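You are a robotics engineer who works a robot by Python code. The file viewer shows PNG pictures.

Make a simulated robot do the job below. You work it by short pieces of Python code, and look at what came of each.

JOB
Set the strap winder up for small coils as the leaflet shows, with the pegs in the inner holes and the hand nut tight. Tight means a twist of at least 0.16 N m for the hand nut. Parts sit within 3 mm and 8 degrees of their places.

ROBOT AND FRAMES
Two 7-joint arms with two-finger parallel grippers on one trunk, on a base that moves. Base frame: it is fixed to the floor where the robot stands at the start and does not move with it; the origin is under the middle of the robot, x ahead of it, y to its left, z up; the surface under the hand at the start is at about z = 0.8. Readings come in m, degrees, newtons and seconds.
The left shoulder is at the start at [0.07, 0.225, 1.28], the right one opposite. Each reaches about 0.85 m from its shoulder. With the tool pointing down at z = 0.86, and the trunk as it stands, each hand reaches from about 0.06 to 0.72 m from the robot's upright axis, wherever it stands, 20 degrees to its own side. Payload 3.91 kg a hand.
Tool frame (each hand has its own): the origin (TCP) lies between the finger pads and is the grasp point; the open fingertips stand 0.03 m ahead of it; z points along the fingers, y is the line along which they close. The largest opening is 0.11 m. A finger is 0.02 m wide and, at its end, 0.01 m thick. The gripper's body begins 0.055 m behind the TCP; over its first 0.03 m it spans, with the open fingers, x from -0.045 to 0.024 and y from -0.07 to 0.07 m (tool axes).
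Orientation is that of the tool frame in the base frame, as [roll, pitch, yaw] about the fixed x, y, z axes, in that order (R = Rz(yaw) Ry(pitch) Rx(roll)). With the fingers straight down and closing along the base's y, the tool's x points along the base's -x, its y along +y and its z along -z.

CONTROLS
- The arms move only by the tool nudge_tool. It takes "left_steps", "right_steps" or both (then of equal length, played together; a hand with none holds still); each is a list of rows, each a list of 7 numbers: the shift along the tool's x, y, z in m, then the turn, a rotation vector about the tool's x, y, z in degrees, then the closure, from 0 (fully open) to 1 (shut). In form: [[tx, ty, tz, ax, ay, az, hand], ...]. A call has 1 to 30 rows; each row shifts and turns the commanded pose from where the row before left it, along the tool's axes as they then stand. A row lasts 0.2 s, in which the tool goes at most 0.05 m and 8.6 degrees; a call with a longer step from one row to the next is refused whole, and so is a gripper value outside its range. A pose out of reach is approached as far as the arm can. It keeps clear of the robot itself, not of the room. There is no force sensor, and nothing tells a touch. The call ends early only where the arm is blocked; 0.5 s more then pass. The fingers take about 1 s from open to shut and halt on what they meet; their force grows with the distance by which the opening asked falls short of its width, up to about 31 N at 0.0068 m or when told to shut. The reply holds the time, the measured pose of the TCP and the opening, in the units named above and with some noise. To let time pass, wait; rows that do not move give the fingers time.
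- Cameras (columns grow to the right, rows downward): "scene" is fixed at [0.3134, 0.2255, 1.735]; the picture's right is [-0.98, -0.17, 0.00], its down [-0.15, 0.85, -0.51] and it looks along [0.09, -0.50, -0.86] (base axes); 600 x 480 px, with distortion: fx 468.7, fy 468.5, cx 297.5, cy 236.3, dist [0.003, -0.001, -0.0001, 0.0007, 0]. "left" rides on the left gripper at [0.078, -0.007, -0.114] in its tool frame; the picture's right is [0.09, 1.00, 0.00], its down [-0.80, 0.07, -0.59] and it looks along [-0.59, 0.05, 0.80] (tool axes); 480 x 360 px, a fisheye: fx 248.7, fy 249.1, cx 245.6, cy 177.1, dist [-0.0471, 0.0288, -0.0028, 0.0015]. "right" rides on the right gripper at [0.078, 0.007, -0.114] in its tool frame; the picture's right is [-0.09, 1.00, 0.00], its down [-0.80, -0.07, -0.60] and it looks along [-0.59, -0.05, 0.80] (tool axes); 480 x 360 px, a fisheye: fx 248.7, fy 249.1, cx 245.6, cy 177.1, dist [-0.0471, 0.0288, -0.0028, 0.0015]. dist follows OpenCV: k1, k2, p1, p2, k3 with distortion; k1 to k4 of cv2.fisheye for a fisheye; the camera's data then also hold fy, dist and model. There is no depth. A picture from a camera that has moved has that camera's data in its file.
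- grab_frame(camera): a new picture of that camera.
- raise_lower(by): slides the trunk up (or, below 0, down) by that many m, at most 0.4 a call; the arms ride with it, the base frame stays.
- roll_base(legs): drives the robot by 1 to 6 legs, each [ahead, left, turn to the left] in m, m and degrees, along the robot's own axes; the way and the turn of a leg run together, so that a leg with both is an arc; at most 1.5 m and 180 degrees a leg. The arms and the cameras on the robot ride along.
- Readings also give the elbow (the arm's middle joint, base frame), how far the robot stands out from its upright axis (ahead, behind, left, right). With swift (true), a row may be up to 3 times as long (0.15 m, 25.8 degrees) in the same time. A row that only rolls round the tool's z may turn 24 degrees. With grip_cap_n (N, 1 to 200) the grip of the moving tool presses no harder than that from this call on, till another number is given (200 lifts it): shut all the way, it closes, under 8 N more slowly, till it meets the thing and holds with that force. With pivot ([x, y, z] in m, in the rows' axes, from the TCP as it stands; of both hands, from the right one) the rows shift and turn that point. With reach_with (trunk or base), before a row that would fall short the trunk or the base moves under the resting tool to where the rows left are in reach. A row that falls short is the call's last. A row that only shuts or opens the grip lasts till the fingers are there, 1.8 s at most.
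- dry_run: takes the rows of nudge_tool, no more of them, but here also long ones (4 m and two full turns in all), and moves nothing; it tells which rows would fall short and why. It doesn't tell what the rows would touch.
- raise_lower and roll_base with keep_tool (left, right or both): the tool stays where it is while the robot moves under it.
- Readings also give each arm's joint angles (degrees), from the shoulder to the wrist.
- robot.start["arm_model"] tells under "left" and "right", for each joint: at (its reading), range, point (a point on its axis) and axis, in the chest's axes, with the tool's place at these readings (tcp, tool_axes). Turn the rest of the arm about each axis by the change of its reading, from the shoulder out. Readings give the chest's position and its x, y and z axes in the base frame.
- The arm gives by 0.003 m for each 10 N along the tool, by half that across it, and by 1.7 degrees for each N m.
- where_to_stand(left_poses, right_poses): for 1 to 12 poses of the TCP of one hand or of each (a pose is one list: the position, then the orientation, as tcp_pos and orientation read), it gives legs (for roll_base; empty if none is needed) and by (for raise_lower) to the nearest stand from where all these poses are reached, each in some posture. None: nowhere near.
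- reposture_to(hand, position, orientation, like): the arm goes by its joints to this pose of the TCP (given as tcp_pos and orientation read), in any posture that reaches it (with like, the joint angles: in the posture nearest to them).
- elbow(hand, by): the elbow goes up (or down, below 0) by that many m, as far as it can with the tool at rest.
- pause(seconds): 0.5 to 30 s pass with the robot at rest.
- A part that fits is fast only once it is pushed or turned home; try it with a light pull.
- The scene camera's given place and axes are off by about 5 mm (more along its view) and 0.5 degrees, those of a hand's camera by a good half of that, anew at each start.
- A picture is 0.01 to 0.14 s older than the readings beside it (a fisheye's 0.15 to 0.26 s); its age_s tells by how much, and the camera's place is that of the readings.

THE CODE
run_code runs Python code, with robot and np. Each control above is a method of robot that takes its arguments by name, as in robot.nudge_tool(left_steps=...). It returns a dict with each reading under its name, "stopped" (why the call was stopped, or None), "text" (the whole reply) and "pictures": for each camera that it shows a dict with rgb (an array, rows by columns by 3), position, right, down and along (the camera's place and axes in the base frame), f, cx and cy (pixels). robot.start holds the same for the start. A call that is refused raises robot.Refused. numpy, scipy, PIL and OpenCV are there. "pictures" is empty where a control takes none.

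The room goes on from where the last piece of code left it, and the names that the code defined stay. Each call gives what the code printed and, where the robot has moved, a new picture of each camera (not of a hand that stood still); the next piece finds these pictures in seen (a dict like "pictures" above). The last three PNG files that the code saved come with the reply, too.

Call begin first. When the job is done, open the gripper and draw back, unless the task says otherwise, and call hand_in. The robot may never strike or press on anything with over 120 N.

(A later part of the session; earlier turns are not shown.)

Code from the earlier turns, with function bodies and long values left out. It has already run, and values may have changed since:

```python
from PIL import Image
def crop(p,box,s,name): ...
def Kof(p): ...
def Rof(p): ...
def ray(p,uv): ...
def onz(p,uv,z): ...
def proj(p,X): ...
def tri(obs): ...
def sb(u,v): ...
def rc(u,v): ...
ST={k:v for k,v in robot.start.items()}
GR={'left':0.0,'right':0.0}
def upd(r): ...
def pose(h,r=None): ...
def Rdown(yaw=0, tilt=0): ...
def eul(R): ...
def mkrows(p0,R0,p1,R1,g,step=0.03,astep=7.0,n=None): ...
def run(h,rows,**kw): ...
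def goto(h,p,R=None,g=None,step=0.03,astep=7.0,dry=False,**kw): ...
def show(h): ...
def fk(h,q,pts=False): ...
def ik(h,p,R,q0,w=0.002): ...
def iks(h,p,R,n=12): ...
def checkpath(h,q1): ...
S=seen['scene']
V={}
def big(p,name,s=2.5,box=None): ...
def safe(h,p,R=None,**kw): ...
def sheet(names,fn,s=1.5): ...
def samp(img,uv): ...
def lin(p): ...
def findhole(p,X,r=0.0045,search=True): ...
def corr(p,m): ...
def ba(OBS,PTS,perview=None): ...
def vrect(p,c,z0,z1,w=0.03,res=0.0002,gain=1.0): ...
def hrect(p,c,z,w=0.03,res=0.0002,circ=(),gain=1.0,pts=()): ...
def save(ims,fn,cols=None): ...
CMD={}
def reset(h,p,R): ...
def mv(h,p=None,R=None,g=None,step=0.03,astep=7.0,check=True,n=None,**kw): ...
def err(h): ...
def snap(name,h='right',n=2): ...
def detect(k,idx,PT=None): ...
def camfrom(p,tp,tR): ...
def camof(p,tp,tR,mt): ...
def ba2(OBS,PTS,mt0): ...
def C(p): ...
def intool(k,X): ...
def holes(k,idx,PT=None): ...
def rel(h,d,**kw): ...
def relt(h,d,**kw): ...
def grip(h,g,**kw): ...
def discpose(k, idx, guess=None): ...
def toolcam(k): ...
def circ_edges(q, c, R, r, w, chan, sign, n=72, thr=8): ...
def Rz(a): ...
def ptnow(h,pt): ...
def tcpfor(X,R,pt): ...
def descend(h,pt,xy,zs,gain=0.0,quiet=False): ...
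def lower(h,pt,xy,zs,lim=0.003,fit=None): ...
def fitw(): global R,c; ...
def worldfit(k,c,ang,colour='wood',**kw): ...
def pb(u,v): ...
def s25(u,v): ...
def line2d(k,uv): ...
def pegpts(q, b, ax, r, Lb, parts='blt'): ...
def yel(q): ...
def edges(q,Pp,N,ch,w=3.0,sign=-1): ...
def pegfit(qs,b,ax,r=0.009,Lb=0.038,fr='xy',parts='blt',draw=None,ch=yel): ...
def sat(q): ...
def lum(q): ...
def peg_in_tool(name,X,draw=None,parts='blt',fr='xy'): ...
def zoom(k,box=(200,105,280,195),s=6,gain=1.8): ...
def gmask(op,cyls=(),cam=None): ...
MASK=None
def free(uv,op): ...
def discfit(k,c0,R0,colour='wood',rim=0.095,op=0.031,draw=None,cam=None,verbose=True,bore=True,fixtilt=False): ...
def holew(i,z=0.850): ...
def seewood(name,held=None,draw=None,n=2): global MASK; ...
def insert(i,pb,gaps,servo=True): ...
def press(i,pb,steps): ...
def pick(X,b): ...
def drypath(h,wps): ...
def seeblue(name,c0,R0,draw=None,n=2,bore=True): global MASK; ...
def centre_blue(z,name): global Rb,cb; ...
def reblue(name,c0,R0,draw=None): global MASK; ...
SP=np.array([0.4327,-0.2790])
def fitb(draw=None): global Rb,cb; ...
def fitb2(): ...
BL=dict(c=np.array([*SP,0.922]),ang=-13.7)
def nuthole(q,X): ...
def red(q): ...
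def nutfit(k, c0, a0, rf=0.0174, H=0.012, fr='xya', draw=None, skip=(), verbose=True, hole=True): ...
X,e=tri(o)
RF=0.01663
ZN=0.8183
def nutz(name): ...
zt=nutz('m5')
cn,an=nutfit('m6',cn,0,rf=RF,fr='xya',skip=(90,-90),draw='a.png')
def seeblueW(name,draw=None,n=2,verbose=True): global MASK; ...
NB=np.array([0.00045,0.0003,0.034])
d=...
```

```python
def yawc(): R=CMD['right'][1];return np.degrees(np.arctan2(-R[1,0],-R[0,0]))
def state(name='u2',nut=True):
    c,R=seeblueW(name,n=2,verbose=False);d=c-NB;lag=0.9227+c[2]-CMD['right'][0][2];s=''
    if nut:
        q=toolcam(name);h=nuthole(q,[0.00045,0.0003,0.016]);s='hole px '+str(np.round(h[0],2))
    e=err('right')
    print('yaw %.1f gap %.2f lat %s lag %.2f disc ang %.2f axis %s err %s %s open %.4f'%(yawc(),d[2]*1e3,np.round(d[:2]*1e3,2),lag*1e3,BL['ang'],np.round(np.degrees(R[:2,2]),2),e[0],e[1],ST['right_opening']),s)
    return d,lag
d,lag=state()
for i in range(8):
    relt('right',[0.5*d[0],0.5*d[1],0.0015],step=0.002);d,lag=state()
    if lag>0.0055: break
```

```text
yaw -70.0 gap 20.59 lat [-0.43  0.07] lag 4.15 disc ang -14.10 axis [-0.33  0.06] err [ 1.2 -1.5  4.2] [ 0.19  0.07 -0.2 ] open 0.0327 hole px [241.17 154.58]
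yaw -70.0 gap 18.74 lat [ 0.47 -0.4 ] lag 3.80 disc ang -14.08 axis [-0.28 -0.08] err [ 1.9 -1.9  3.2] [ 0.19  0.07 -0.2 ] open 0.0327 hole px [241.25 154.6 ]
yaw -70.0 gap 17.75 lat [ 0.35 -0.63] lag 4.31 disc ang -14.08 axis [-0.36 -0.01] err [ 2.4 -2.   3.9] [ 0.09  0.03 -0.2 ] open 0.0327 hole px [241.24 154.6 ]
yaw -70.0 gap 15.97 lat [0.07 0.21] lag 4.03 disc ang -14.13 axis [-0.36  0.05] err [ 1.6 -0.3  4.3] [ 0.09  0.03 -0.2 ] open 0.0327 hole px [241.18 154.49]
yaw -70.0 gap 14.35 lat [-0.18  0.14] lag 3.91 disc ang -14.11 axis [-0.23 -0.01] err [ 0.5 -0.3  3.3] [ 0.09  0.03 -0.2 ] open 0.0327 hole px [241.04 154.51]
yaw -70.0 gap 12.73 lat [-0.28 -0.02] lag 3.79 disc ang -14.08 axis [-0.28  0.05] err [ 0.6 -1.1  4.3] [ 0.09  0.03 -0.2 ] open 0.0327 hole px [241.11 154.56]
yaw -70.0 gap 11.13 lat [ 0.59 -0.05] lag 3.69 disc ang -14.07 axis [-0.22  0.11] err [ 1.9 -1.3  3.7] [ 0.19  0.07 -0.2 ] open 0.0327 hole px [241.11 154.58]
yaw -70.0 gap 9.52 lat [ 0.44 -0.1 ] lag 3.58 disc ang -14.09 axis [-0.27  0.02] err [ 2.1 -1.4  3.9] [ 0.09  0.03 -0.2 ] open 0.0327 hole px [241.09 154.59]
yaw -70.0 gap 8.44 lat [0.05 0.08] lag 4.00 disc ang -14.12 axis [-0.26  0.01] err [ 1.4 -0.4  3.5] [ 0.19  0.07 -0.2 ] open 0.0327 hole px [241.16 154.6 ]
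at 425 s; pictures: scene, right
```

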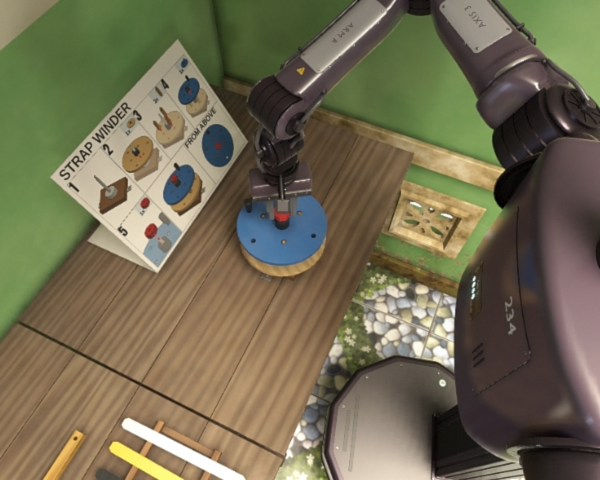

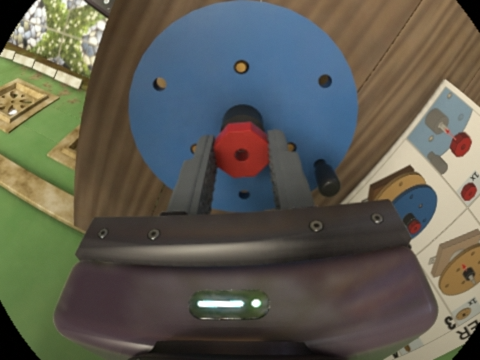

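```python
for i in range(8):
    relt('right',[0.3*d[0],0.3*d[1],0.001],step=0.002);d,lag=state()
    if lag>0.0053: break
save([zoom('u2',(190,90,290,190),8,1.6)],'a.png')
```

```text
yaw -70.0 gap 7.73 lat [-0.05 -0.03] lag 4.29 disc ang -14.07 axis [-0.32  0.11] err [ 2.9 -1.7  3.7] [ 0.19  0.07 -0.2 ] open 0.0327 hole px [241.12 154.6 ]
yaw -70.0 gap 6.82 lat [ 0.04 -0.3 ] lag 4.37 disc ang -13.95 axis [-0.22 -0.11] err [ 1.3 -2.3  4.4] [-0.06 -0.13 -0.1 ] open 0.0324 hole px [241.17 154.46]
yaw -70.0 gap 6.81 lat [ 0.06 -0.32] lag 5.37 disc ang -13.96 axis [-0.3  -0.07] err [ 1.4 -2.3  5.4] [-0.06 -0.13 -0.1 ] open 0.0324 hole px [241.12 154.47]
at 428 s; pictures: scene, a.png
```

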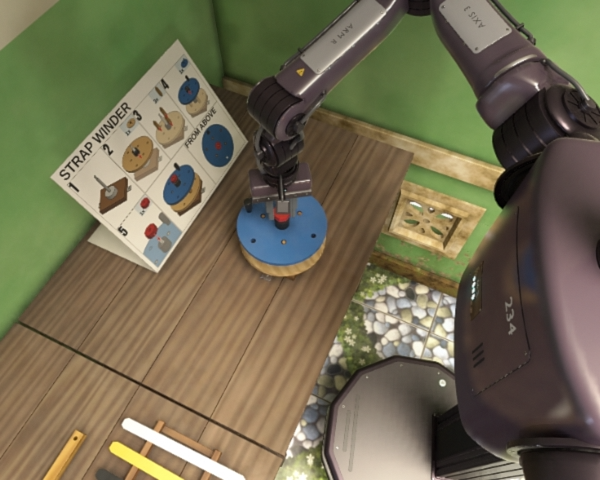

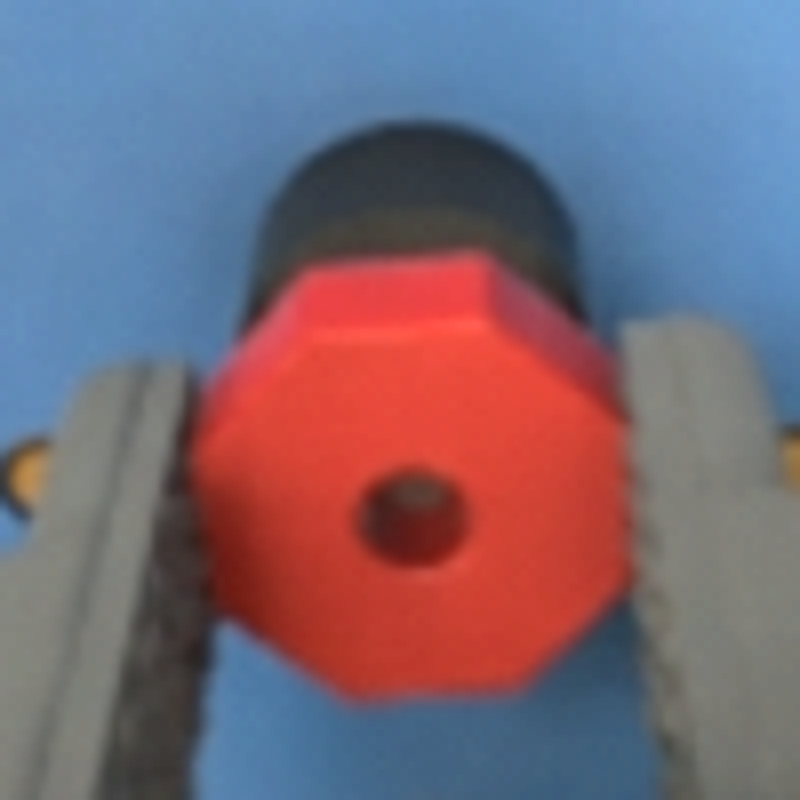

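```python
def turn(a,dz=0.0,astep=7.5):
    # a: degrees clockwise seen from above; dz: descent
    p0,R0=CMD['right'];R1=Rz(-a)@R0;ax=np.array([NB[0],NB[1],0]);p1=p0+R0@ax-R1@ax-[0,0,dz]
    return mv('right',p1,R1,astep=astep)
for i in range(4):
    turn(45,0.0002);d,lag=state()
    if abs(err('right')[1][2])>1.2: break
show('right')
```

```text
yaw -115.0 gap 6.75 lat [-0.05 -0.62] lag 5.50 disc ang -13.90 axis [-0.42  0.03] err [ 1.7 -2.5  5.4] [-0.04 -0.09  0.3 ] open 0.0324 hole px [241.33 154.81]
yaw -160.0 gap 6.70 lat [-0.48 -0.37] lag 5.66 disc ang -13.88 axis [-0.26 -0.17] err [ 1.8 -2.8  5.5] [-0.06 -0.13  0.1 ] open 0.0324 hole px [241.07 156.39]
yaw 155.0 gap 6.47 lat [-0.67 -0.15] lag 5.63 disc ang -13.99 axis [-0.23 -0.11] err [ 1.5 -3.2  5.5] [-0.04 -0.09  0.1 ] open 0.0324 hole px [241.01 156.44]
yaw 110.0 gap 6.34 lat [-0.46  0.24] lag 5.70 disc ang -13.93 axis [-0.62 -0.17] err [ 1.8 -2.3  5.7] [-0.09 -0.03  0.2 ] open 0.0324 hole px [241.51 156.62]
right [0.4328, -0.2792, 0.963] [-180.0, -0.1, -69.8] open 0.0324 J [100.0, 60.4, -114.5, 110.2, -73.5, -1.0, 29.0] elb [0.2368, -0.4745, 1.3071] t 436.3
at 436 s; pictures: scene, right
```

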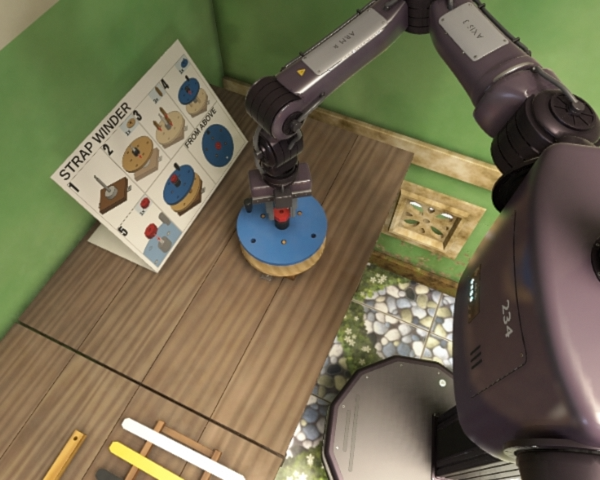

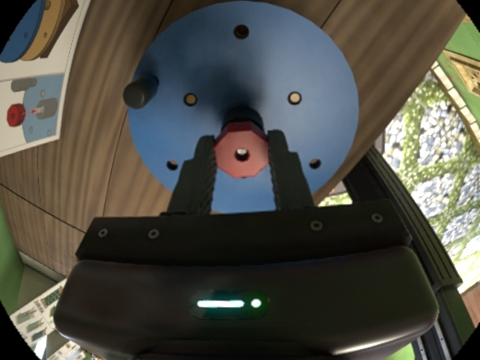

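```python
for i in range(3):
    turn(45,0.0001);d,lag=state()
    if abs(err('right')[1][2])>1.2: break
show('right')
```

```text
yaw 65.0 gap 6.08 lat [-0.41  0.33] lag 5.54 disc ang -14.01 axis [-0.2  -0.17] err [ 1.5 -2.1  5.7] [-0.05  0.13 -0.1 ] open 0.0324 hole px [241.5  154.92]
yaw 20.0 gap 5.99 lat [0.04 0.38] lag 5.54 disc ang -13.89 axis [-0.53 -0.2 ] err [ 1.4 -1.8  5.6] [-0.03  0.09  0.2 ] open 0.0324 hole px [241.56 154.74]
yaw -25.0 gap 5.84 lat [ 0.27 -0.05] lag 5.50 disc ang -13.91 axis [-0.51  0.03] err [ 1.7 -1.4  5.6] [ 0.22  0.01 -0.  ] open 0.0324 hole px [241.44 154.34]
right [0.4328, -0.2793, 0.9626] [179.8, -0.1, 155.0] open 0.0324 J [91.3, 61.8, -104.0, 109.3, -77.5, -3.7, 162.6] elb [0.2338, -0.4774, 1.2926] t 442.4
at 442 s; pictures: scene, right
```

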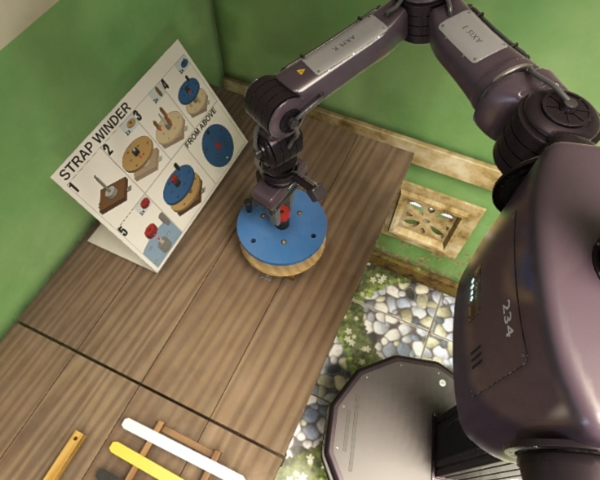

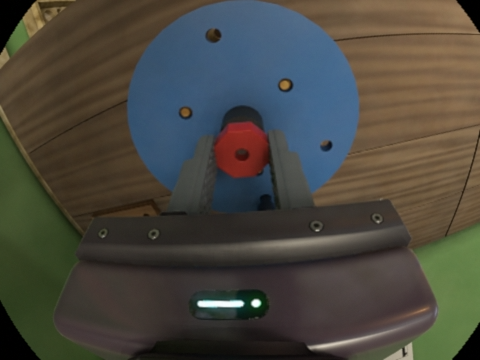

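```python
rel('right',[0,0,0.003],step=0.002);d,lag=state()
rel('right',[0,0,-0.0015]);d,lag=state()
def rewind(a=315):
    grip('right',0.55);turn(-a,astep=8.0)
    d,lag=state('rw',nut=False)
    cn,an=nutfit('rw',[0.0004,0.0003,0.016],0,rf=RF,fr='xya');return d,cn,an
d,cn,an=rewind();show('right')
save([zoom('rw',(190,90,290,190),8,1.4)],'a.png')
```

```text
yaw -25.0 gap 5.90 lat [ 0.24 -0.04] lag 2.56 disc ang -13.89 axis [-0.53  0.  ] err [ 1.7 -1.4  2.6] [-0.  0.  0.] open 0.0324 hole px [241.46 154.4 ]
yaw -25.0 gap 5.87 lat [ 0.23 -0.06] lag 4.02 disc ang -13.92 axis [-0.44 -0.02] err [ 1.7 -1.4  4.1] [ 0.05 -0.13  0.  ] open 0.0324 hole px [241.48 154.35]
Traceback (most recent call last):
  File "code70", line 8, in <module>
    d,cn,an=rewind();show('right')
            ~~~~~~^^
  File "code70", line 5, in rewind
    grip('right',0.55);turn(-a,astep=8.0)
                       ~~~~^^^^^^^^^^^^^^
  File "code68", line 5, in turn
    return mv('right',p1,R1,astep=astep)
  File "code15", line 17, in mv
    if 'every row is in reach' not in t: raise RuntimeError('NOT MOVED '+t)
                                         ^^^^^^^^^^^^^^^^^^^^^^^^^^^^^^^^^^
RuntimeError: NOT MOVED right hand would fall short: row 2, 3, 4, 5, 6 (row 2: joint 5, 7 at its end (1 is at the shoulder); short by 0.001 m and 3.0 degrees; another posture of the arm reaches the last pose; with reach_with the robot looks for a place from which the rows are in reach)
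at 445 s; pictures: scene, right
```

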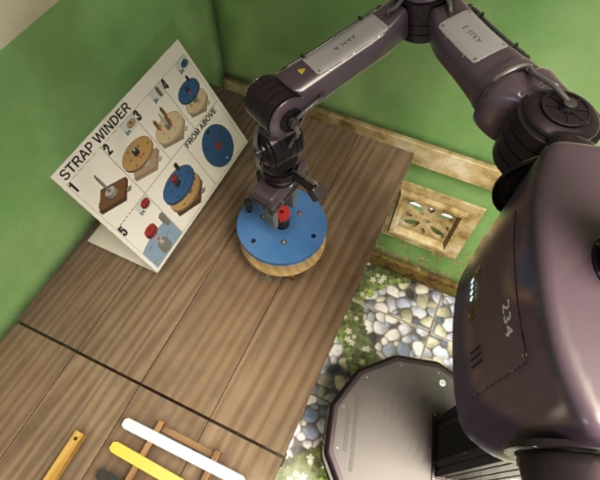

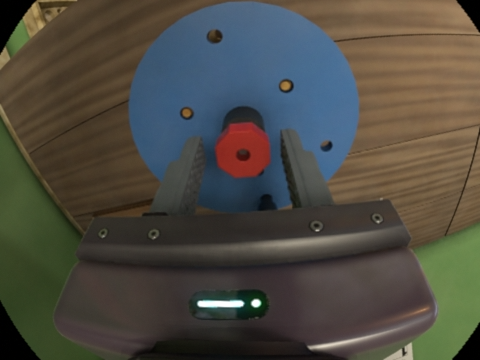

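```python
def rewind(a=315):
    if GR['right']>0.6: grip('right',0.55)
    for i in range(3): turn(-a/3,astep=8.0)
    d,lag=state('rw',nut=False)
    cn,an=nutfit('rw',[0.0004,0.0003,0.016],0,rf=RF,fr='xya');return d,cn,an
d,cn,an=rewind();show('right')
save([zoom('rw',(190,90,290,190),8,1.4)],'a.png')
```

```text
yaw -70.0 gap 7.93 lat [-0.29  0.34] lag 6.09 disc ang -13.92 axis [-0.26  0.05] err [ 1.4 -1.   5.1] [ 0.03 -0.09  0.2 ] open 0.0492 
nut [ 1.73  1.04 16.  ] ang 0.3 rf,H [16.63 12.  ] mad 0.25 n 64
right [0.4321, -0.2789, 0.9636] [179.9, 0.0, 110.2] open 0.0492 J [111.6, 57.2, -129.3, 111.6, -66.3, 3.2, -148.5] elb [0.2437, -0.4656, 1.3447] t 455.5
at 455 s; pictures: scene, right, a.png
```

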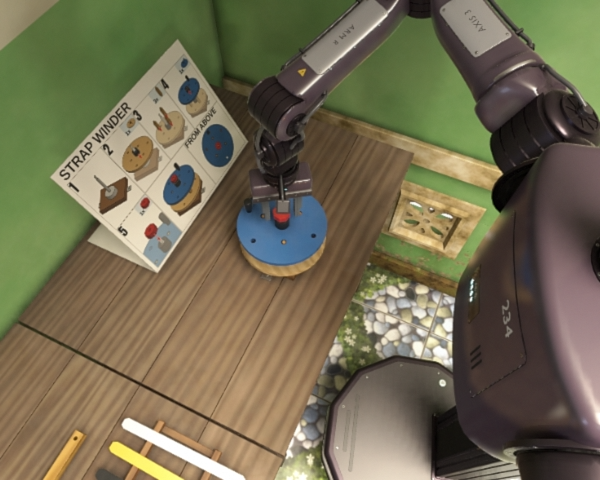

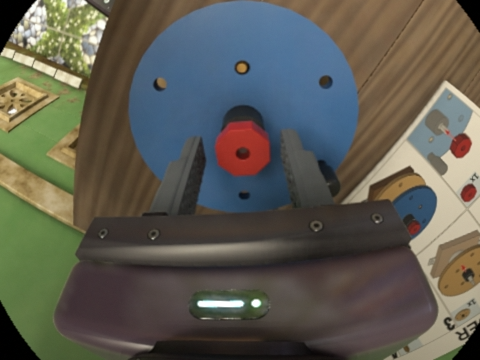

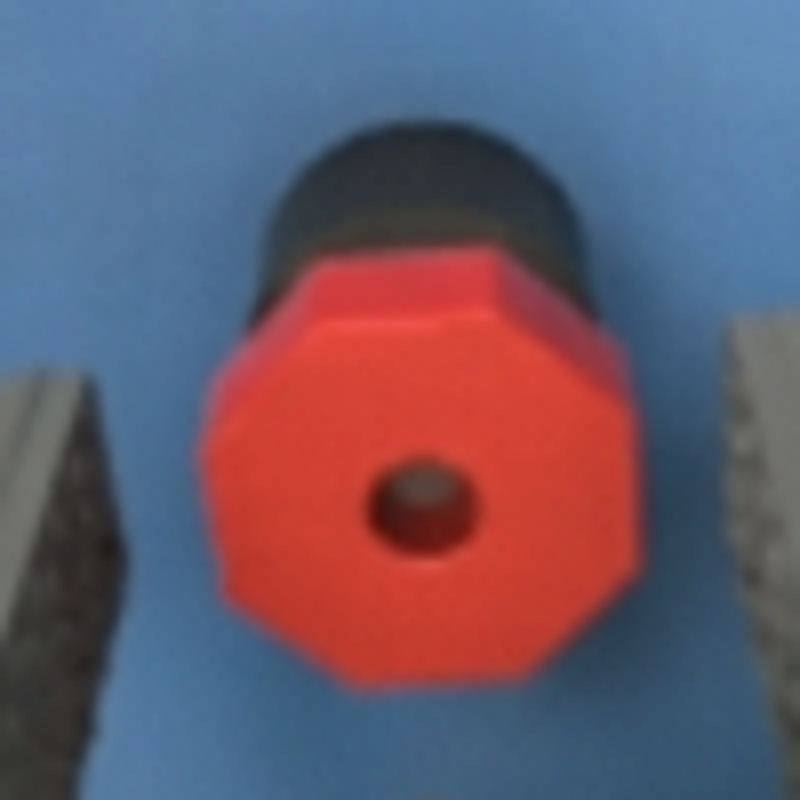

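```python
G=0.00585;PITCH=0.00125
def regrip(d,an=0):
    relt('right',[0.7*d[0],0.7*d[1],d[2]-G],step=0.002)
    if abs(an)>2.5: turn(an)
    grip('right',1.0,grip_cap_n=12);return state(nut=False)
def stroke(steps,op0):
    global G
    for a in steps:
        turn(a,PITCH*a/360);G-=PITCH*a/360;a0=BL['ang'];d,lag=state(nut=False)
        if err('right')[1][2]>0.55 or ST['right_opening']>op0+0.0005 or abs(BL['ang']-a0)>1.0: print('FIRM');return False
    return True
for s in range(2):
    d0,lag=regrip(d,an);ok=stroke([45]*7,ST['right_opening'])
    print('G %.2f'%(G*1e3))
    if not ok: break
    d,cn,an=rewind()
```

```text
yaw -70.0 gap 5.57 lat [-0.1  -0.41] lag 5.81 disc ang -13.99 axis [-0.27 -0.05] err [ 2.8 -1.1  5.5] [0.09 0.03 0.1 ] open 0.0329 
yaw -115.0 gap 5.58 lat [-0.35 -0.6 ] lag 5.97 disc ang -13.82 axis [-0.25 -0.21] err [ 3.1 -1.3  5.5] [ 0.01 -0.45  0.1 ] open 0.0329 
yaw -160.0 gap 5.35 lat [-0.6  -0.36] lag 5.89 disc ang -14.01 axis [-0.48 -0.25] err [ 3.3 -1.7  5.5] [-0.21 -0.29 -0.2 ] open 0.0329 
yaw 155.0 gap 5.11 lat [-0.84 -0.17] lag 5.81 disc ang -13.93 axis [-0.31 -0.01] err [ 3.  -2.2  5.5] [-0.08 -0.18  0.2 ] open 0.0329 
yaw 110.0 gap 4.95 lat [-0.6   0.41] lag 5.82 disc ang -14.00 axis [-0.73  0.02] err [ 2.5 -2.2  5.5] [-0.09 -0.35  0.1 ] open 0.0329 
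yaw 65.0 gap 4.75 lat [-0.47  0.39] lag 5.77 disc ang -13.85 axis [-0.04  0.24] err [ 2.1 -2.   5.4] [-0.08 -0.4   0.2 ] open 0.0329 
yaw 20.0 gap 4.55 lat [0.04 0.35] lag 5.73 disc ang -13.87 axis [-0.34 -0.01] err [-0.1 -1.6  5.4] [-0.03 -0.22 -0.  ] open 0.0329 
yaw -25.0 gap 4.46 lat [0.16 0.04] lag 5.79 disc ang -13.94 axis [-0.26  0.19] err [ 0.2 -1.1  5.3] [-0.18  0.08  0.  ] open 0.0329 
G 4.76
yaw -70.0 gap 5.74 lat [0.28 0.58] lag 7.07 disc ang -13.93 axis [-0.1   0.25] err [ 1.6 -1.2  6.5] [-0.07  0.19  0.2 ] open 0.0499 
nut [ 1.52  1.14 16.  ] ang -0.5 rf,H [16.63 12.  ] mad 0.20 n 64
yaw -70.0 gap 4.56 lat [-0.09 -0.26] lag 6.87 disc ang -13.92 axis [-0.1  -0.14] err [ 1.8 -1.8  6.4] [-0.03 -0.22  0.1 ] open 0.0326 
yaw -115.0 gap 4.39 lat [-0.4  -0.63] lag 6.86 disc ang -13.87 axis [-0.45 -0.1 ] err [ 2.2 -2.   6.4] [-0.04 -0.31  0.1 ] open 0.0329 
yaw -160.0 gap 4.29 lat [-0.73 -0.34] lag 6.91 disc ang -13.92 axis [-0.66 -0.33] err [ 2.4 -2.5  6.4] [ 0.04 -0.41  0.2 ] open 0.0329 
yaw 155.0 gap 4.10 lat [-0.88 -0.19] lag 6.88 disc ang -14.01 axis [-0.62 -0.06] err [ 1.7 -3.2  6.9] [-0.39 -0.37  0.1 ] open 0.0329 
yaw 110.0 gap 3.99 lat [-0.59  0.4 ] lag 6.93 disc ang -13.77 axis [-0.7  -0.03] err [ 1.3 -3.3  6.9] [-0.12 -0.26  0.  ] open 0.0330 
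yaw 65.0 gap 3.61 lat [-0.41  0.39] lag 6.71 disc ang -13.84 axis [-0.4  0. ] err [ 1.  -3.   6.9] [-0.08 -0.18 -0.1 ] open 0.0330 
yaw 20.0 gap 3.60 lat [-0.04  0.36] lag 6.85 disc ang -13.85 axis [-0.53  0.  ] err [ 1.  -2.6  6.9] [-0.26  0.12  0.  ] open 0.0330 
yaw -25.0 gap 3.45 lat [0.16 0.08] lag 6.86 disc ang -13.91 axis [-0.38  0.07] err [ 1.2 -1.2  6. ] [-0.09  0.04  0.2 ] open 0.0330 
G 3.66
yaw -70.0 gap 4.46 lat [-0.53 -0.01] lag 7.87 disc ang -13.88 axis [-0.03  0.12] err [ 1.7 -0.5  8.7] [-0.32 -0.01 -0.1 ] open 0.0500 
nut [ 0.54  0.61 16.  ] ang -1.6 rf,H [16.63 12.  ] mad 0.24 n 64
at 514 s; pictures: scene, right
```

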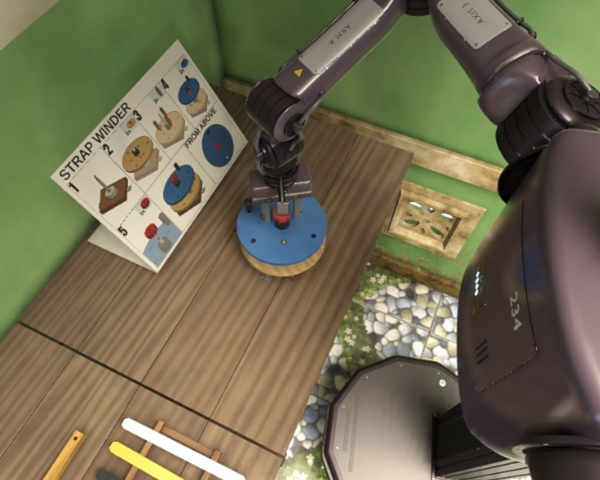

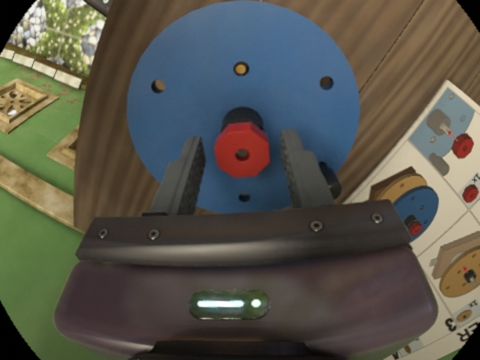

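```python
for s in range(2):
    d0,lag=regrip(d,an);ok=stroke([45]*7 if s==0 else [30]*10+[15],ST['right_opening'])
    print('G %.2f'%(G*1e3))
    if not ok: break
    d,cn,an=rewind()
save([zoom('rw',(190,90,290,190),8,1.4)],'a.png')
```

```text
yaw -70.0 gap 3.21 lat [ 0.77 -0.37] lag 7.41 disc ang -14.01 axis [-0.18 -0.18] err [ 2.4 -2.4  6.6] [ 0.1  -0.28  0.1 ] open 0.0327 
yaw -115.0 gap 3.20 lat [ 0.63 -0.6 ] lag 7.56 disc ang -13.94 axis [-0.35 -0.17] err [ 2.3 -2.5  6.6] [-0.18 -0.14  0.1 ] open 0.0327 
yaw -160.0 gap 2.94 lat [ 0.32 -0.42] lag 7.46 disc ang -13.89 axis [-0.4  -0.18] err [ 0.6 -1.8  6.5] [-0.15 -0.16  0.1 ] open 0.0327 
yaw 155.0 gap 2.78 lat [ 0.06 -0.19] lag 7.45 disc ang -13.94 axis [-0.12 -0.1 ] err [ 0.5 -1.6  6.5] [0.04 0.09 0.2 ] open 0.0327 
yaw 110.0 gap 2.71 lat [0.28 0.3 ] lag 7.54 disc ang -13.86 axis [-0.45 -0.23] err [ 1.7 -2.   7.3] [-0.13  0.06 -0.  ] open 0.0327 
yaw 65.0 gap 2.41 lat [0.36 0.27] lag 7.39 disc ang -13.92 axis [-0.14 -0.02] err [ 1.8 -1.8  7.3] [-0.  -0.   0.2] open 0.0327 
yaw 20.0 gap 2.34 lat [0.81 0.36] lag 7.48 disc ang -13.93 axis [-0.36 -0.2 ] err [ 1.7 -1.9  8. ] [ 0.03 -0.09 -0.3 ] open 0.0327 
yaw -25.0 gap 2.23 lat [ 0.92 -0.03] lag 7.53 disc ang -13.98 axis [-0.19  0.06] err [ 1.9 -2.1  8.1] [ 0.09 -0.04  0.  ] open 0.0327 
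G 2.57
yaw -70.0 gap 3.04 lat [0.39 1.17] lag 8.34 disc ang -14.00 axis [-0.2   0.18] err [ 0.2 -1.9  8. ] [-0.07  0.19  0.  ] open 0.0499 
nut [ 1.36  1.67 16.  ] ang 0.1 rf,H [16.63 12.  ] mad 0.15 n 64
yaw -70.0 gap 2.46 lat [ 0.   -0.34] lag 8.23 disc ang -13.89 axis [-0.19 -0.  ] err [ 0.7 -1.   7.6] [-0.03  0.09  0.1 ] open 0.0329 
yaw -100.0 gap 2.35 lat [-0.07 -0.43] lag 8.22 disc ang -13.98 axis [-0.17 -0.09] err [ 0.9 -1.   7.6] [-0.2   0.03 -0.1 ] open 0.0329 
yaw -130.0 gap 2.28 lat [-0.24 -0.48] lag 8.26 disc ang -13.99 axis [-0.39 -0.19] err [ 1.  -1.3  7.6] [-0.06 -0.08  0.  ] open 0.0329 
yaw -160.0 gap 2.18 lat [-0.52 -0.36] lag 8.26 disc ang -13.88 axis [-0.24 -0.17] err [ 1.1 -1.5  7.6] [-0.15 -0.16 -0.2 ] open 0.0329 
yaw 170.0 gap 2.09 lat [-0.65 -0.34] lag 8.28 disc ang -13.96 axis [-0.29 -0.2 ] err [ 0.9 -1.8  7.6] [-0.3   0.05 -0.2 ] open 0.0329 
yaw 140.0 gap 1.94 lat [-0.6  -0.11] lag 8.23 disc ang -14.04 axis [-0.45 -0.21] err [ 0.7 -1.9  7.7] [-0.22  0.05 -0.2 ] open 0.0329 
yaw 110.0 gap 1.97 lat [-0.13  0.29] lag 8.36 disc ang -13.86 axis [-0.45 -0.24] err [ 0.6 -3.7  7.6] [-0.03  0.09  0.4 ] open 0.0329 
yaw 80.0 gap 2.73 lat [1.44 0.26] lag 9.23 disc ang -13.89 axis [-0.09  0.36] err [ 0.4 -1.6  8.6] [ 0.06 -0.21 -0.  ] open 0.0351 
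FIRM
G 1.84
at 557 s; pictures: scene, right, a.png
```

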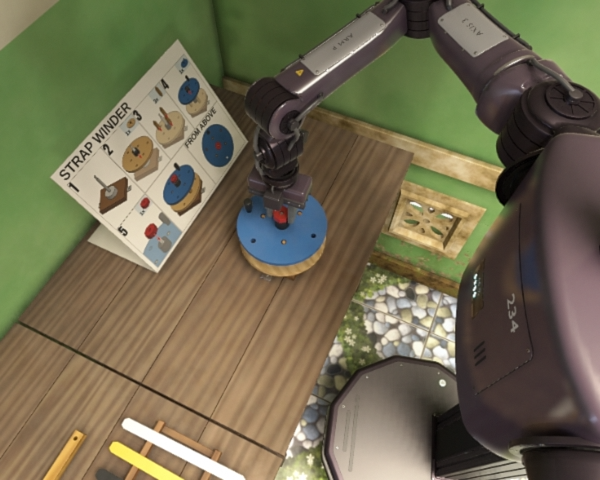

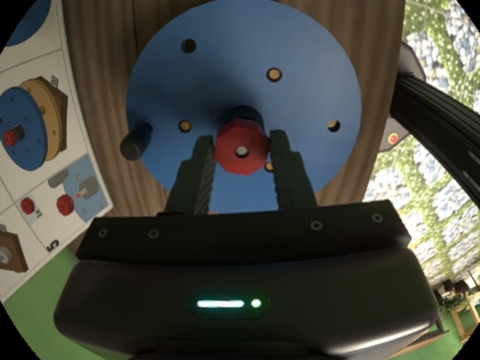

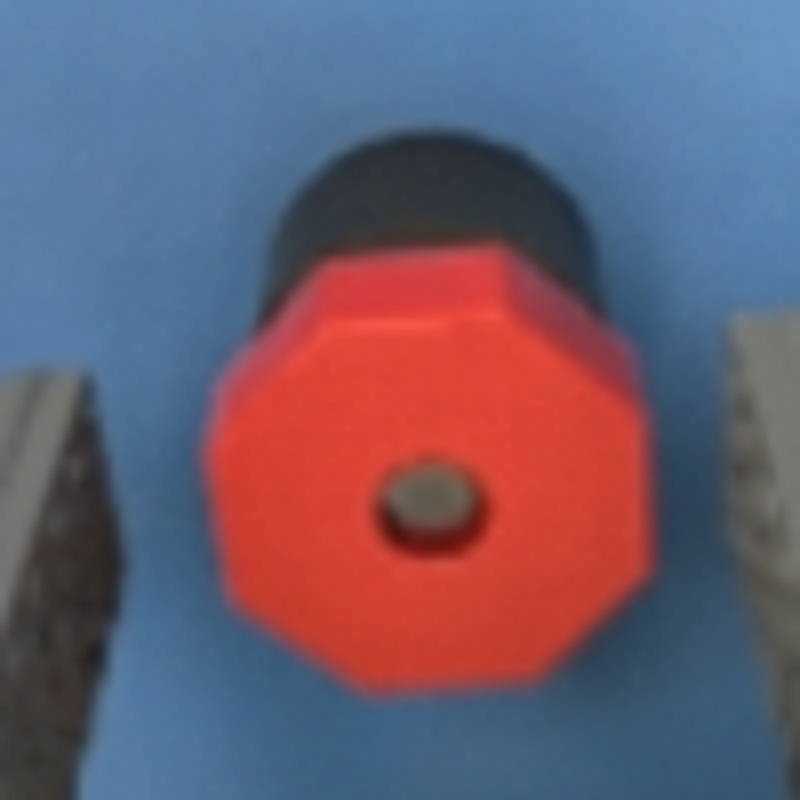

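```python
save([zoom('u2',(190,90,290,190),8,1.6)],'b.png')
grip('right',0.55);d,lag=state('rw',nut=False)
best=[]
for a0 in(-20,-10,0,10,20): cn,an=nutfit('rw',[0.0008,0.0003,0.0165],a0,rf=RF,fr='xya')
save([zoom('rw',(190,90,290,190),8,1.6)],'a.png')
```

```text
yaw 80.0 gap 2.70 lat [ 0.34 -1.09] lag 9.20 disc ang -13.98 axis [-0.22  0.25] err [-0.8 -2.3  8.3] [-0.03 -0.2  -0.1 ] open 0.0488 
nut [ 1.48 -1.1  16.5 ] ang -30.5 rf,H [16.63 12.  ] mad 0.27 n 64
nut [ 1.43 -1.11 16.5 ] ang -29.3 rf,H [16.63 12.  ] mad 0.23 n 62
nut [ 1.46 -1.03 16.5 ] ang 13.8 rf,H [16.63 12.  ] mad 0.22 n 64
nut [ 1.44 -1.05 16.5 ] ang 14.0 rf,H [16.63 12.  ] mad 0.22 n 64
nut [ 1.45 -1.06 16.5 ] ang 14.1 rf,H [16.63 12.  ] mad 0.22 n 64
at 559 s; pictures: scene, right, b.png, a.png
```

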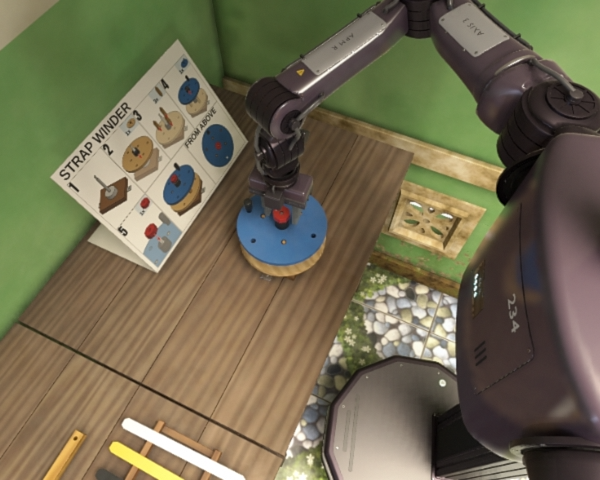

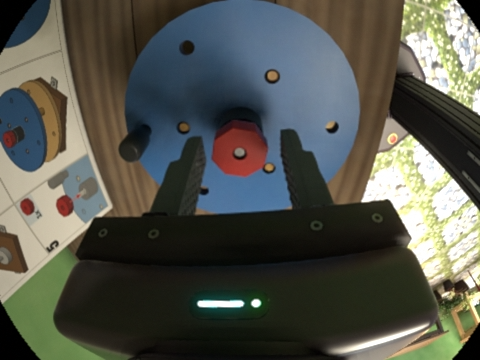

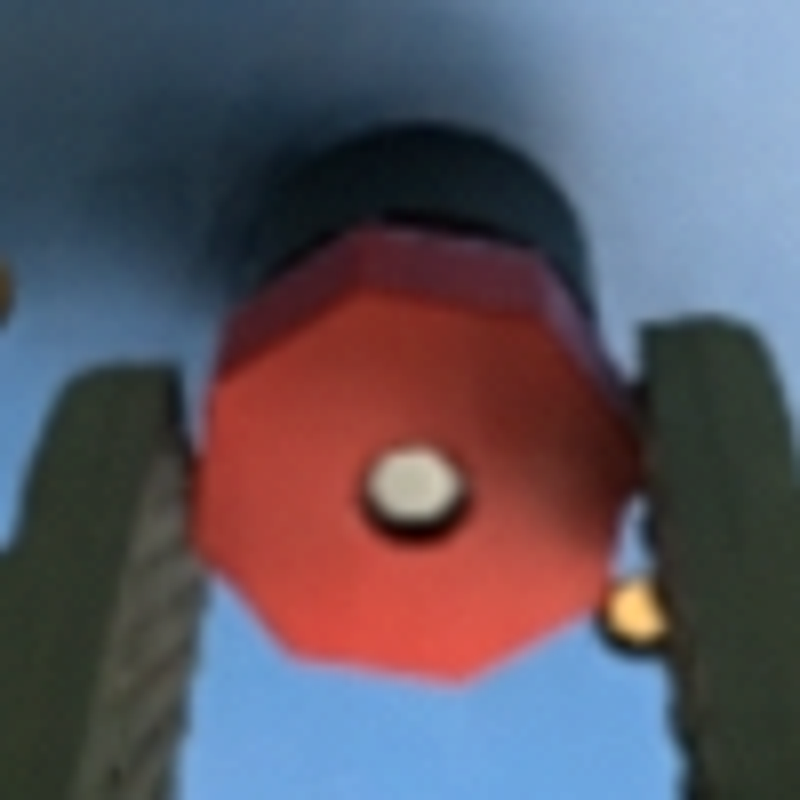

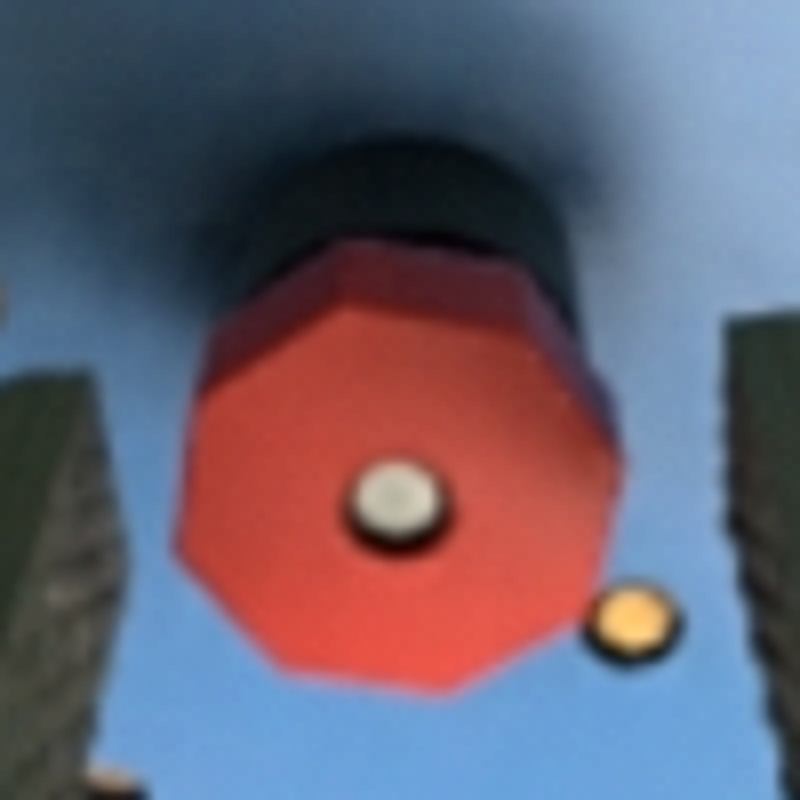

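```python
turn(14);d,lag=state('rw',nut=False);cn,an=nutfit('rw',[0.0008,0.0003,0.0165],0,rf=RF,fr='xya')
G=0.0019
for i in range(2):
    relt('right',[0.7*d[0],0.7*d[1],d[2]-G],step=0.002);d,lag=state('rw',nut=False)
cn,an=nutfit('rw',[0.0005,0.0003,0.016],0,rf=RF,fr='xya')
def toolang(name='tq'):
    c,R=seeblueW(name,n=3,verbose=False);return np.degrees(np.arctan2(R[1,0],R[0,0]))
t0=toolang();print('free',t0,err('right'))
grip('right',1.0,grip_cap_n=20);t1=toolang();print('gripped',t1-t0,err('right'),ST['right_opening'],ST['right_joint angles'])
tot=0
for a in(0.5,0.5,0.5,0.5,0.5,0.5,0.5,0.5):
    turn(a);tot+=a;t=toolang();e=err('right');cn,an=nutfit('tq',[0.0005,0.0003,0.016],0,rf=RF,fr='xya',skip=(90,-90),verbose=False)
    print('cmd %.1f seen %.2f give %.2f reading give %.2f open %.4f nut %.1f'%(tot,t0-t,tot-(t0-t),e[1][2],ST['right_opening'],an),ST['right_joint angles'][6])
    if e[1][2]>0.85 or ST['right_opening']>0.0338: break
```

```text
yaw 66.0 gap 3.13 lat [ 0.1  -0.93] lag 9.63 disc ang -13.93 axis [0.   0.02] err [-0.5 -1.2  9.4] [-0.04 -0.09 -0.1 ] open 0.0488 
nut [ 1.74 -0.74 16.5 ] ang 1.1 rf,H [16.63 12.  ] mad 0.28 n 64
yaw 66.0 gap 1.53 lat [-0.58 -0.35] lag 9.26 disc ang -13.96 axis [-0.23 -0.05] err [-1.4 -2.2  9.6] [-0.04 -0.09 -0.1 ] open 0.0488 
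yaw 66.0 gap 1.92 lat [0.25 0.45] lag 9.28 disc ang -14.05 axis [-0.24 -0.07] err [-0.6 -2.3  9.6] [-0.04 -0.09 -0.1 ] open 0.0488 
nut [ 1.42  0.43 16.  ] ang -0.1 rf,H [16.63 12.  ] mad 0.30 n 64
free -100.07828696810581 (array([-0.6, -2.3,  9.6]), array([-0.04, -0.09, -0.1 ]))
gripped -0.08065909347455147 (array([-0.5, -2. ,  9.4]), array([-0.09,  0.04, -0.2 ])) 0.0326 [90.3, 60.8, -106.4, 108.1, -74.5, -4.9, 71.2]
cmd 0.5 seen 0.29 give 0.21 reading give 0.20 open 0.0326 nut 0.3 71.5
cmd 1.0 seen 0.46 give 0.54 reading give 0.50 open 0.0326 nut 0.9 71.6
cmd 1.5 seen 0.98 give 0.52 reading give 0.50 open 0.0326 nut 1.3 72.2
cmd 2.0 seen 1.45 give 0.55 reading give 0.50 open 0.0326 nut 0.2 72.5
cmd 2.5 seen 1.80 give 0.70 reading give 0.60 open 0.0326 nut -1.2 73.0
cmd 3.0 seen 2.34 give 0.66 reading give 0.70 open 0.0326 nut -1.6 73.5
cmd 3.5 seen 2.59 give 0.91 reading give 0.90 open 0.0326 nut -0.1 73.7
at 571 s; pictures: scene, right
```

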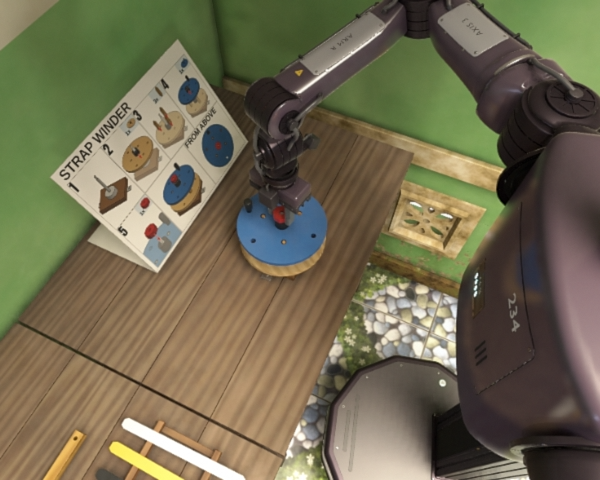

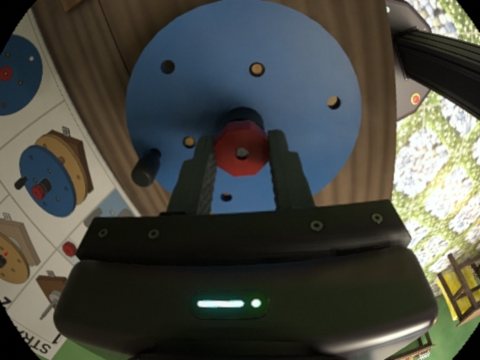

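```python
tA=toolang();grip('right',0.45,grip_cap_n=200);tB=toolang();print('spring-back',tA-tB,err('right'))
cn,an=nutfit('tq',[0.0005,0.0003,0.016],0,rf=RF,fr='xya')
rel('right',[0,0,0.06],step=0.01);grip('right',0.0);c,R=seeblueW('f0',n=3)
big(V['f0'],'a.png',4,(110,0,380,210))
mv('right',[0.45,-0.20,1.05],Rdown(160));mv('right',[0.47,-0.12,1.02],Rdown(250))
for pp,RR in(([0.48,-0.10,0.95],Rdown(255,-30)),([0.475,-0.11,0.885],Rdown(255,-45))):
    print(goto('right',pp,RR,dry=True))
```

```text
spring-back 1.0262962130630342 (array([-1.2, -1.6, 10.2]), array([-0.09,  0.05, -0.2 ]))
nut [ 1.1  -0.32 16.  ] ang -3.6 rf,H [16.63 12.  ] mad 0.23 n 61
f0 hub tool [ 1.17 -0.15 96.13] world [ 432.3 -279.5  922. ] ang -13.92 axis tool [-0.31 -0.18] cmderr [-0.5 -1.5  8.8] [-0.08  0.27 -0.1 ]
every row is in reach
right hand would fall short: row 7 (row 7: joint 3, 5 at its end (1 is at the shoulder); short by 0.017 m and 6.0 degrees; the last pose is in reach with the trunk moved by 0.1 m; with reach_with the robot looks for a place from which the rows are in reach)
at 583 s; pictures: scene, right, a.png
```

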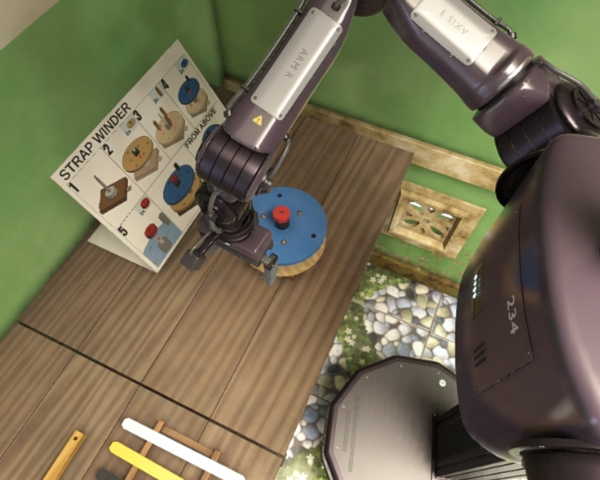

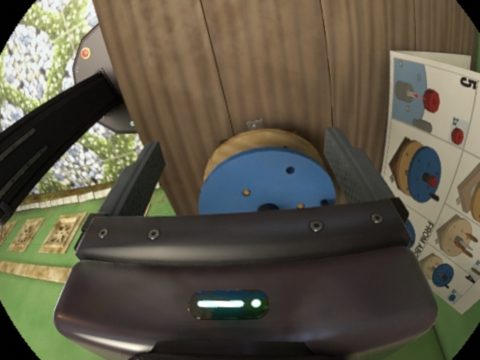

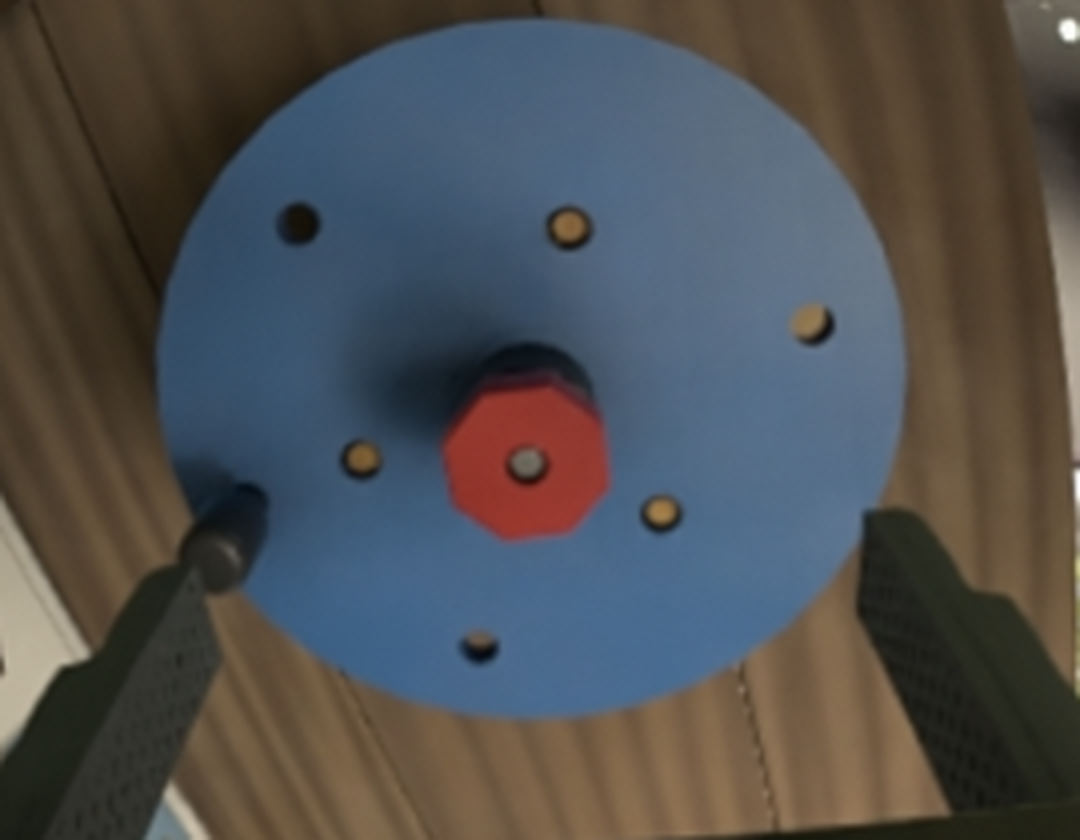

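```python
mv('right',[0.48,-0.10,0.95],Rdown(255,-30))
try: mv('right',[0.47,-0.135,0.915],Rdown(255,-45))
except RuntimeError as ex: print(ex)
snap('f1',n=3);show('right')
save([vrect('f1',SP,0.79,0.96,0.11,0.0002,gain=1.4)],'a.png')
```

```text
NOT MOVED right hand would fall short: row 3 (row 3: joint 3, 5 at its end (1 is at the shoulder); short by 0.012 m and 4.0 degrees; the last pose is in reach with the trunk moved by 0.1 m; with reach_with the robot looks for a place from which the rows are in reach)
right [0.4798, -0.101, 0.9586] [-179.8, 30.1, 74.8] open 0.1097 J [103.4, -8.7, -138.3, 73.8, -76.9, 28.4, -92.2] elb [0.3651, -0.1632, 1.3586] t 584.8
at 585 s; pictures: scene, right, a.png
```

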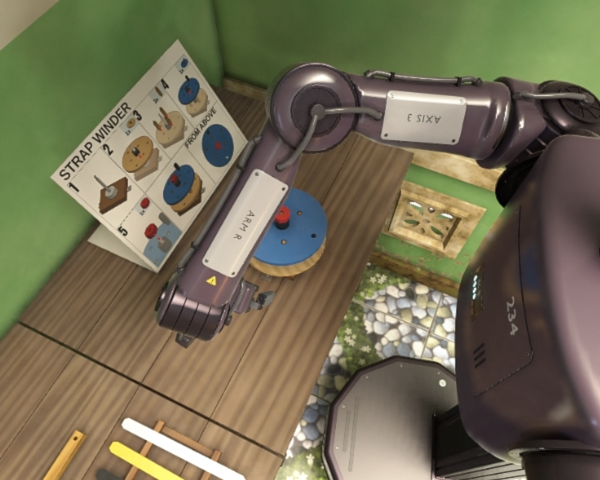

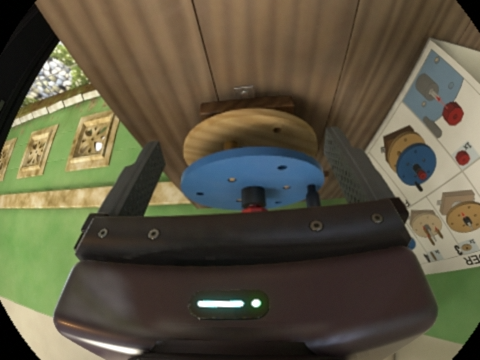

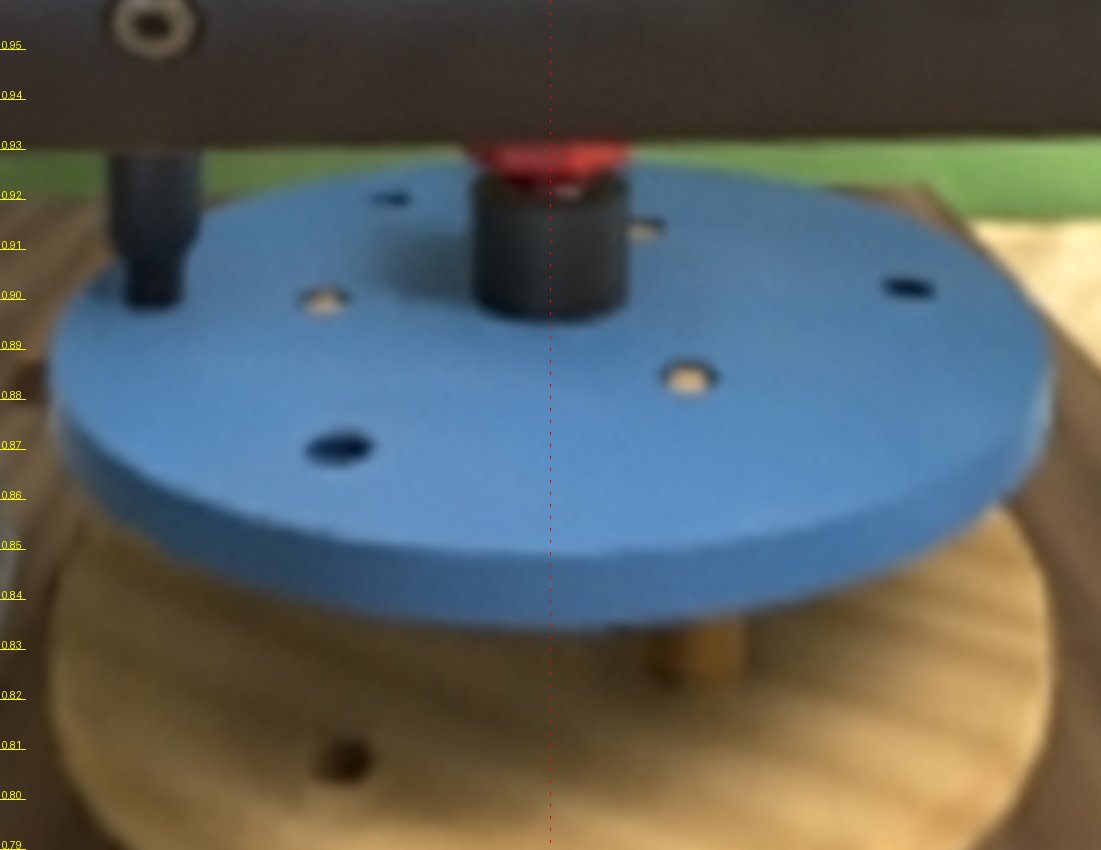

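```python
mv('right',[0.48,-0.08,1.04],Rdown(250));mv('right',[0.43,-0.04,1.10],Rdown(140));mv('right',[0.38,0.0,1.12],Rdown(50));show('right');show('left')
snap('f2',n=3);seeblueW('f2')
s=robot.grab_frame(camera='scene')['pictures']['scene']
save([np.array(Image.fromarray(x['rgb']).crop((40,30,400,480)).resize((720,900),Image.BICUBIC)) for x in(S,s)],'a.png')
```

```text
right [0.3799, -0.0008, 1.129] [-179.9, -0.2, -130.3] open 0.1097 J [123.3, 15.3, -106.4, 113.2, -70.6, 26.5, 138.8] elb [0.3194, -0.283, 1.4607] t 592.9
left [0.3259, 0.4542, 1.1981] [-179.9, -0.1, -179.3] open 0.1099 J [16.4, 133.7, -15.5, 118.9, -71.6, 38.5, 112.9] elb [0.0266, 0.445, 1.5079] t 592.9
f2 hub tool [ 177.7  -219.08  209.55] world [ 432.9 -278.6  920.9] ang -14.30 axis tool [-1.07 -1.02] cmderr [ 0.  -0.8  9.4] [-0.22  0.05 -0.1 ]
at 594 s; pictures: scene, right, a.png
```

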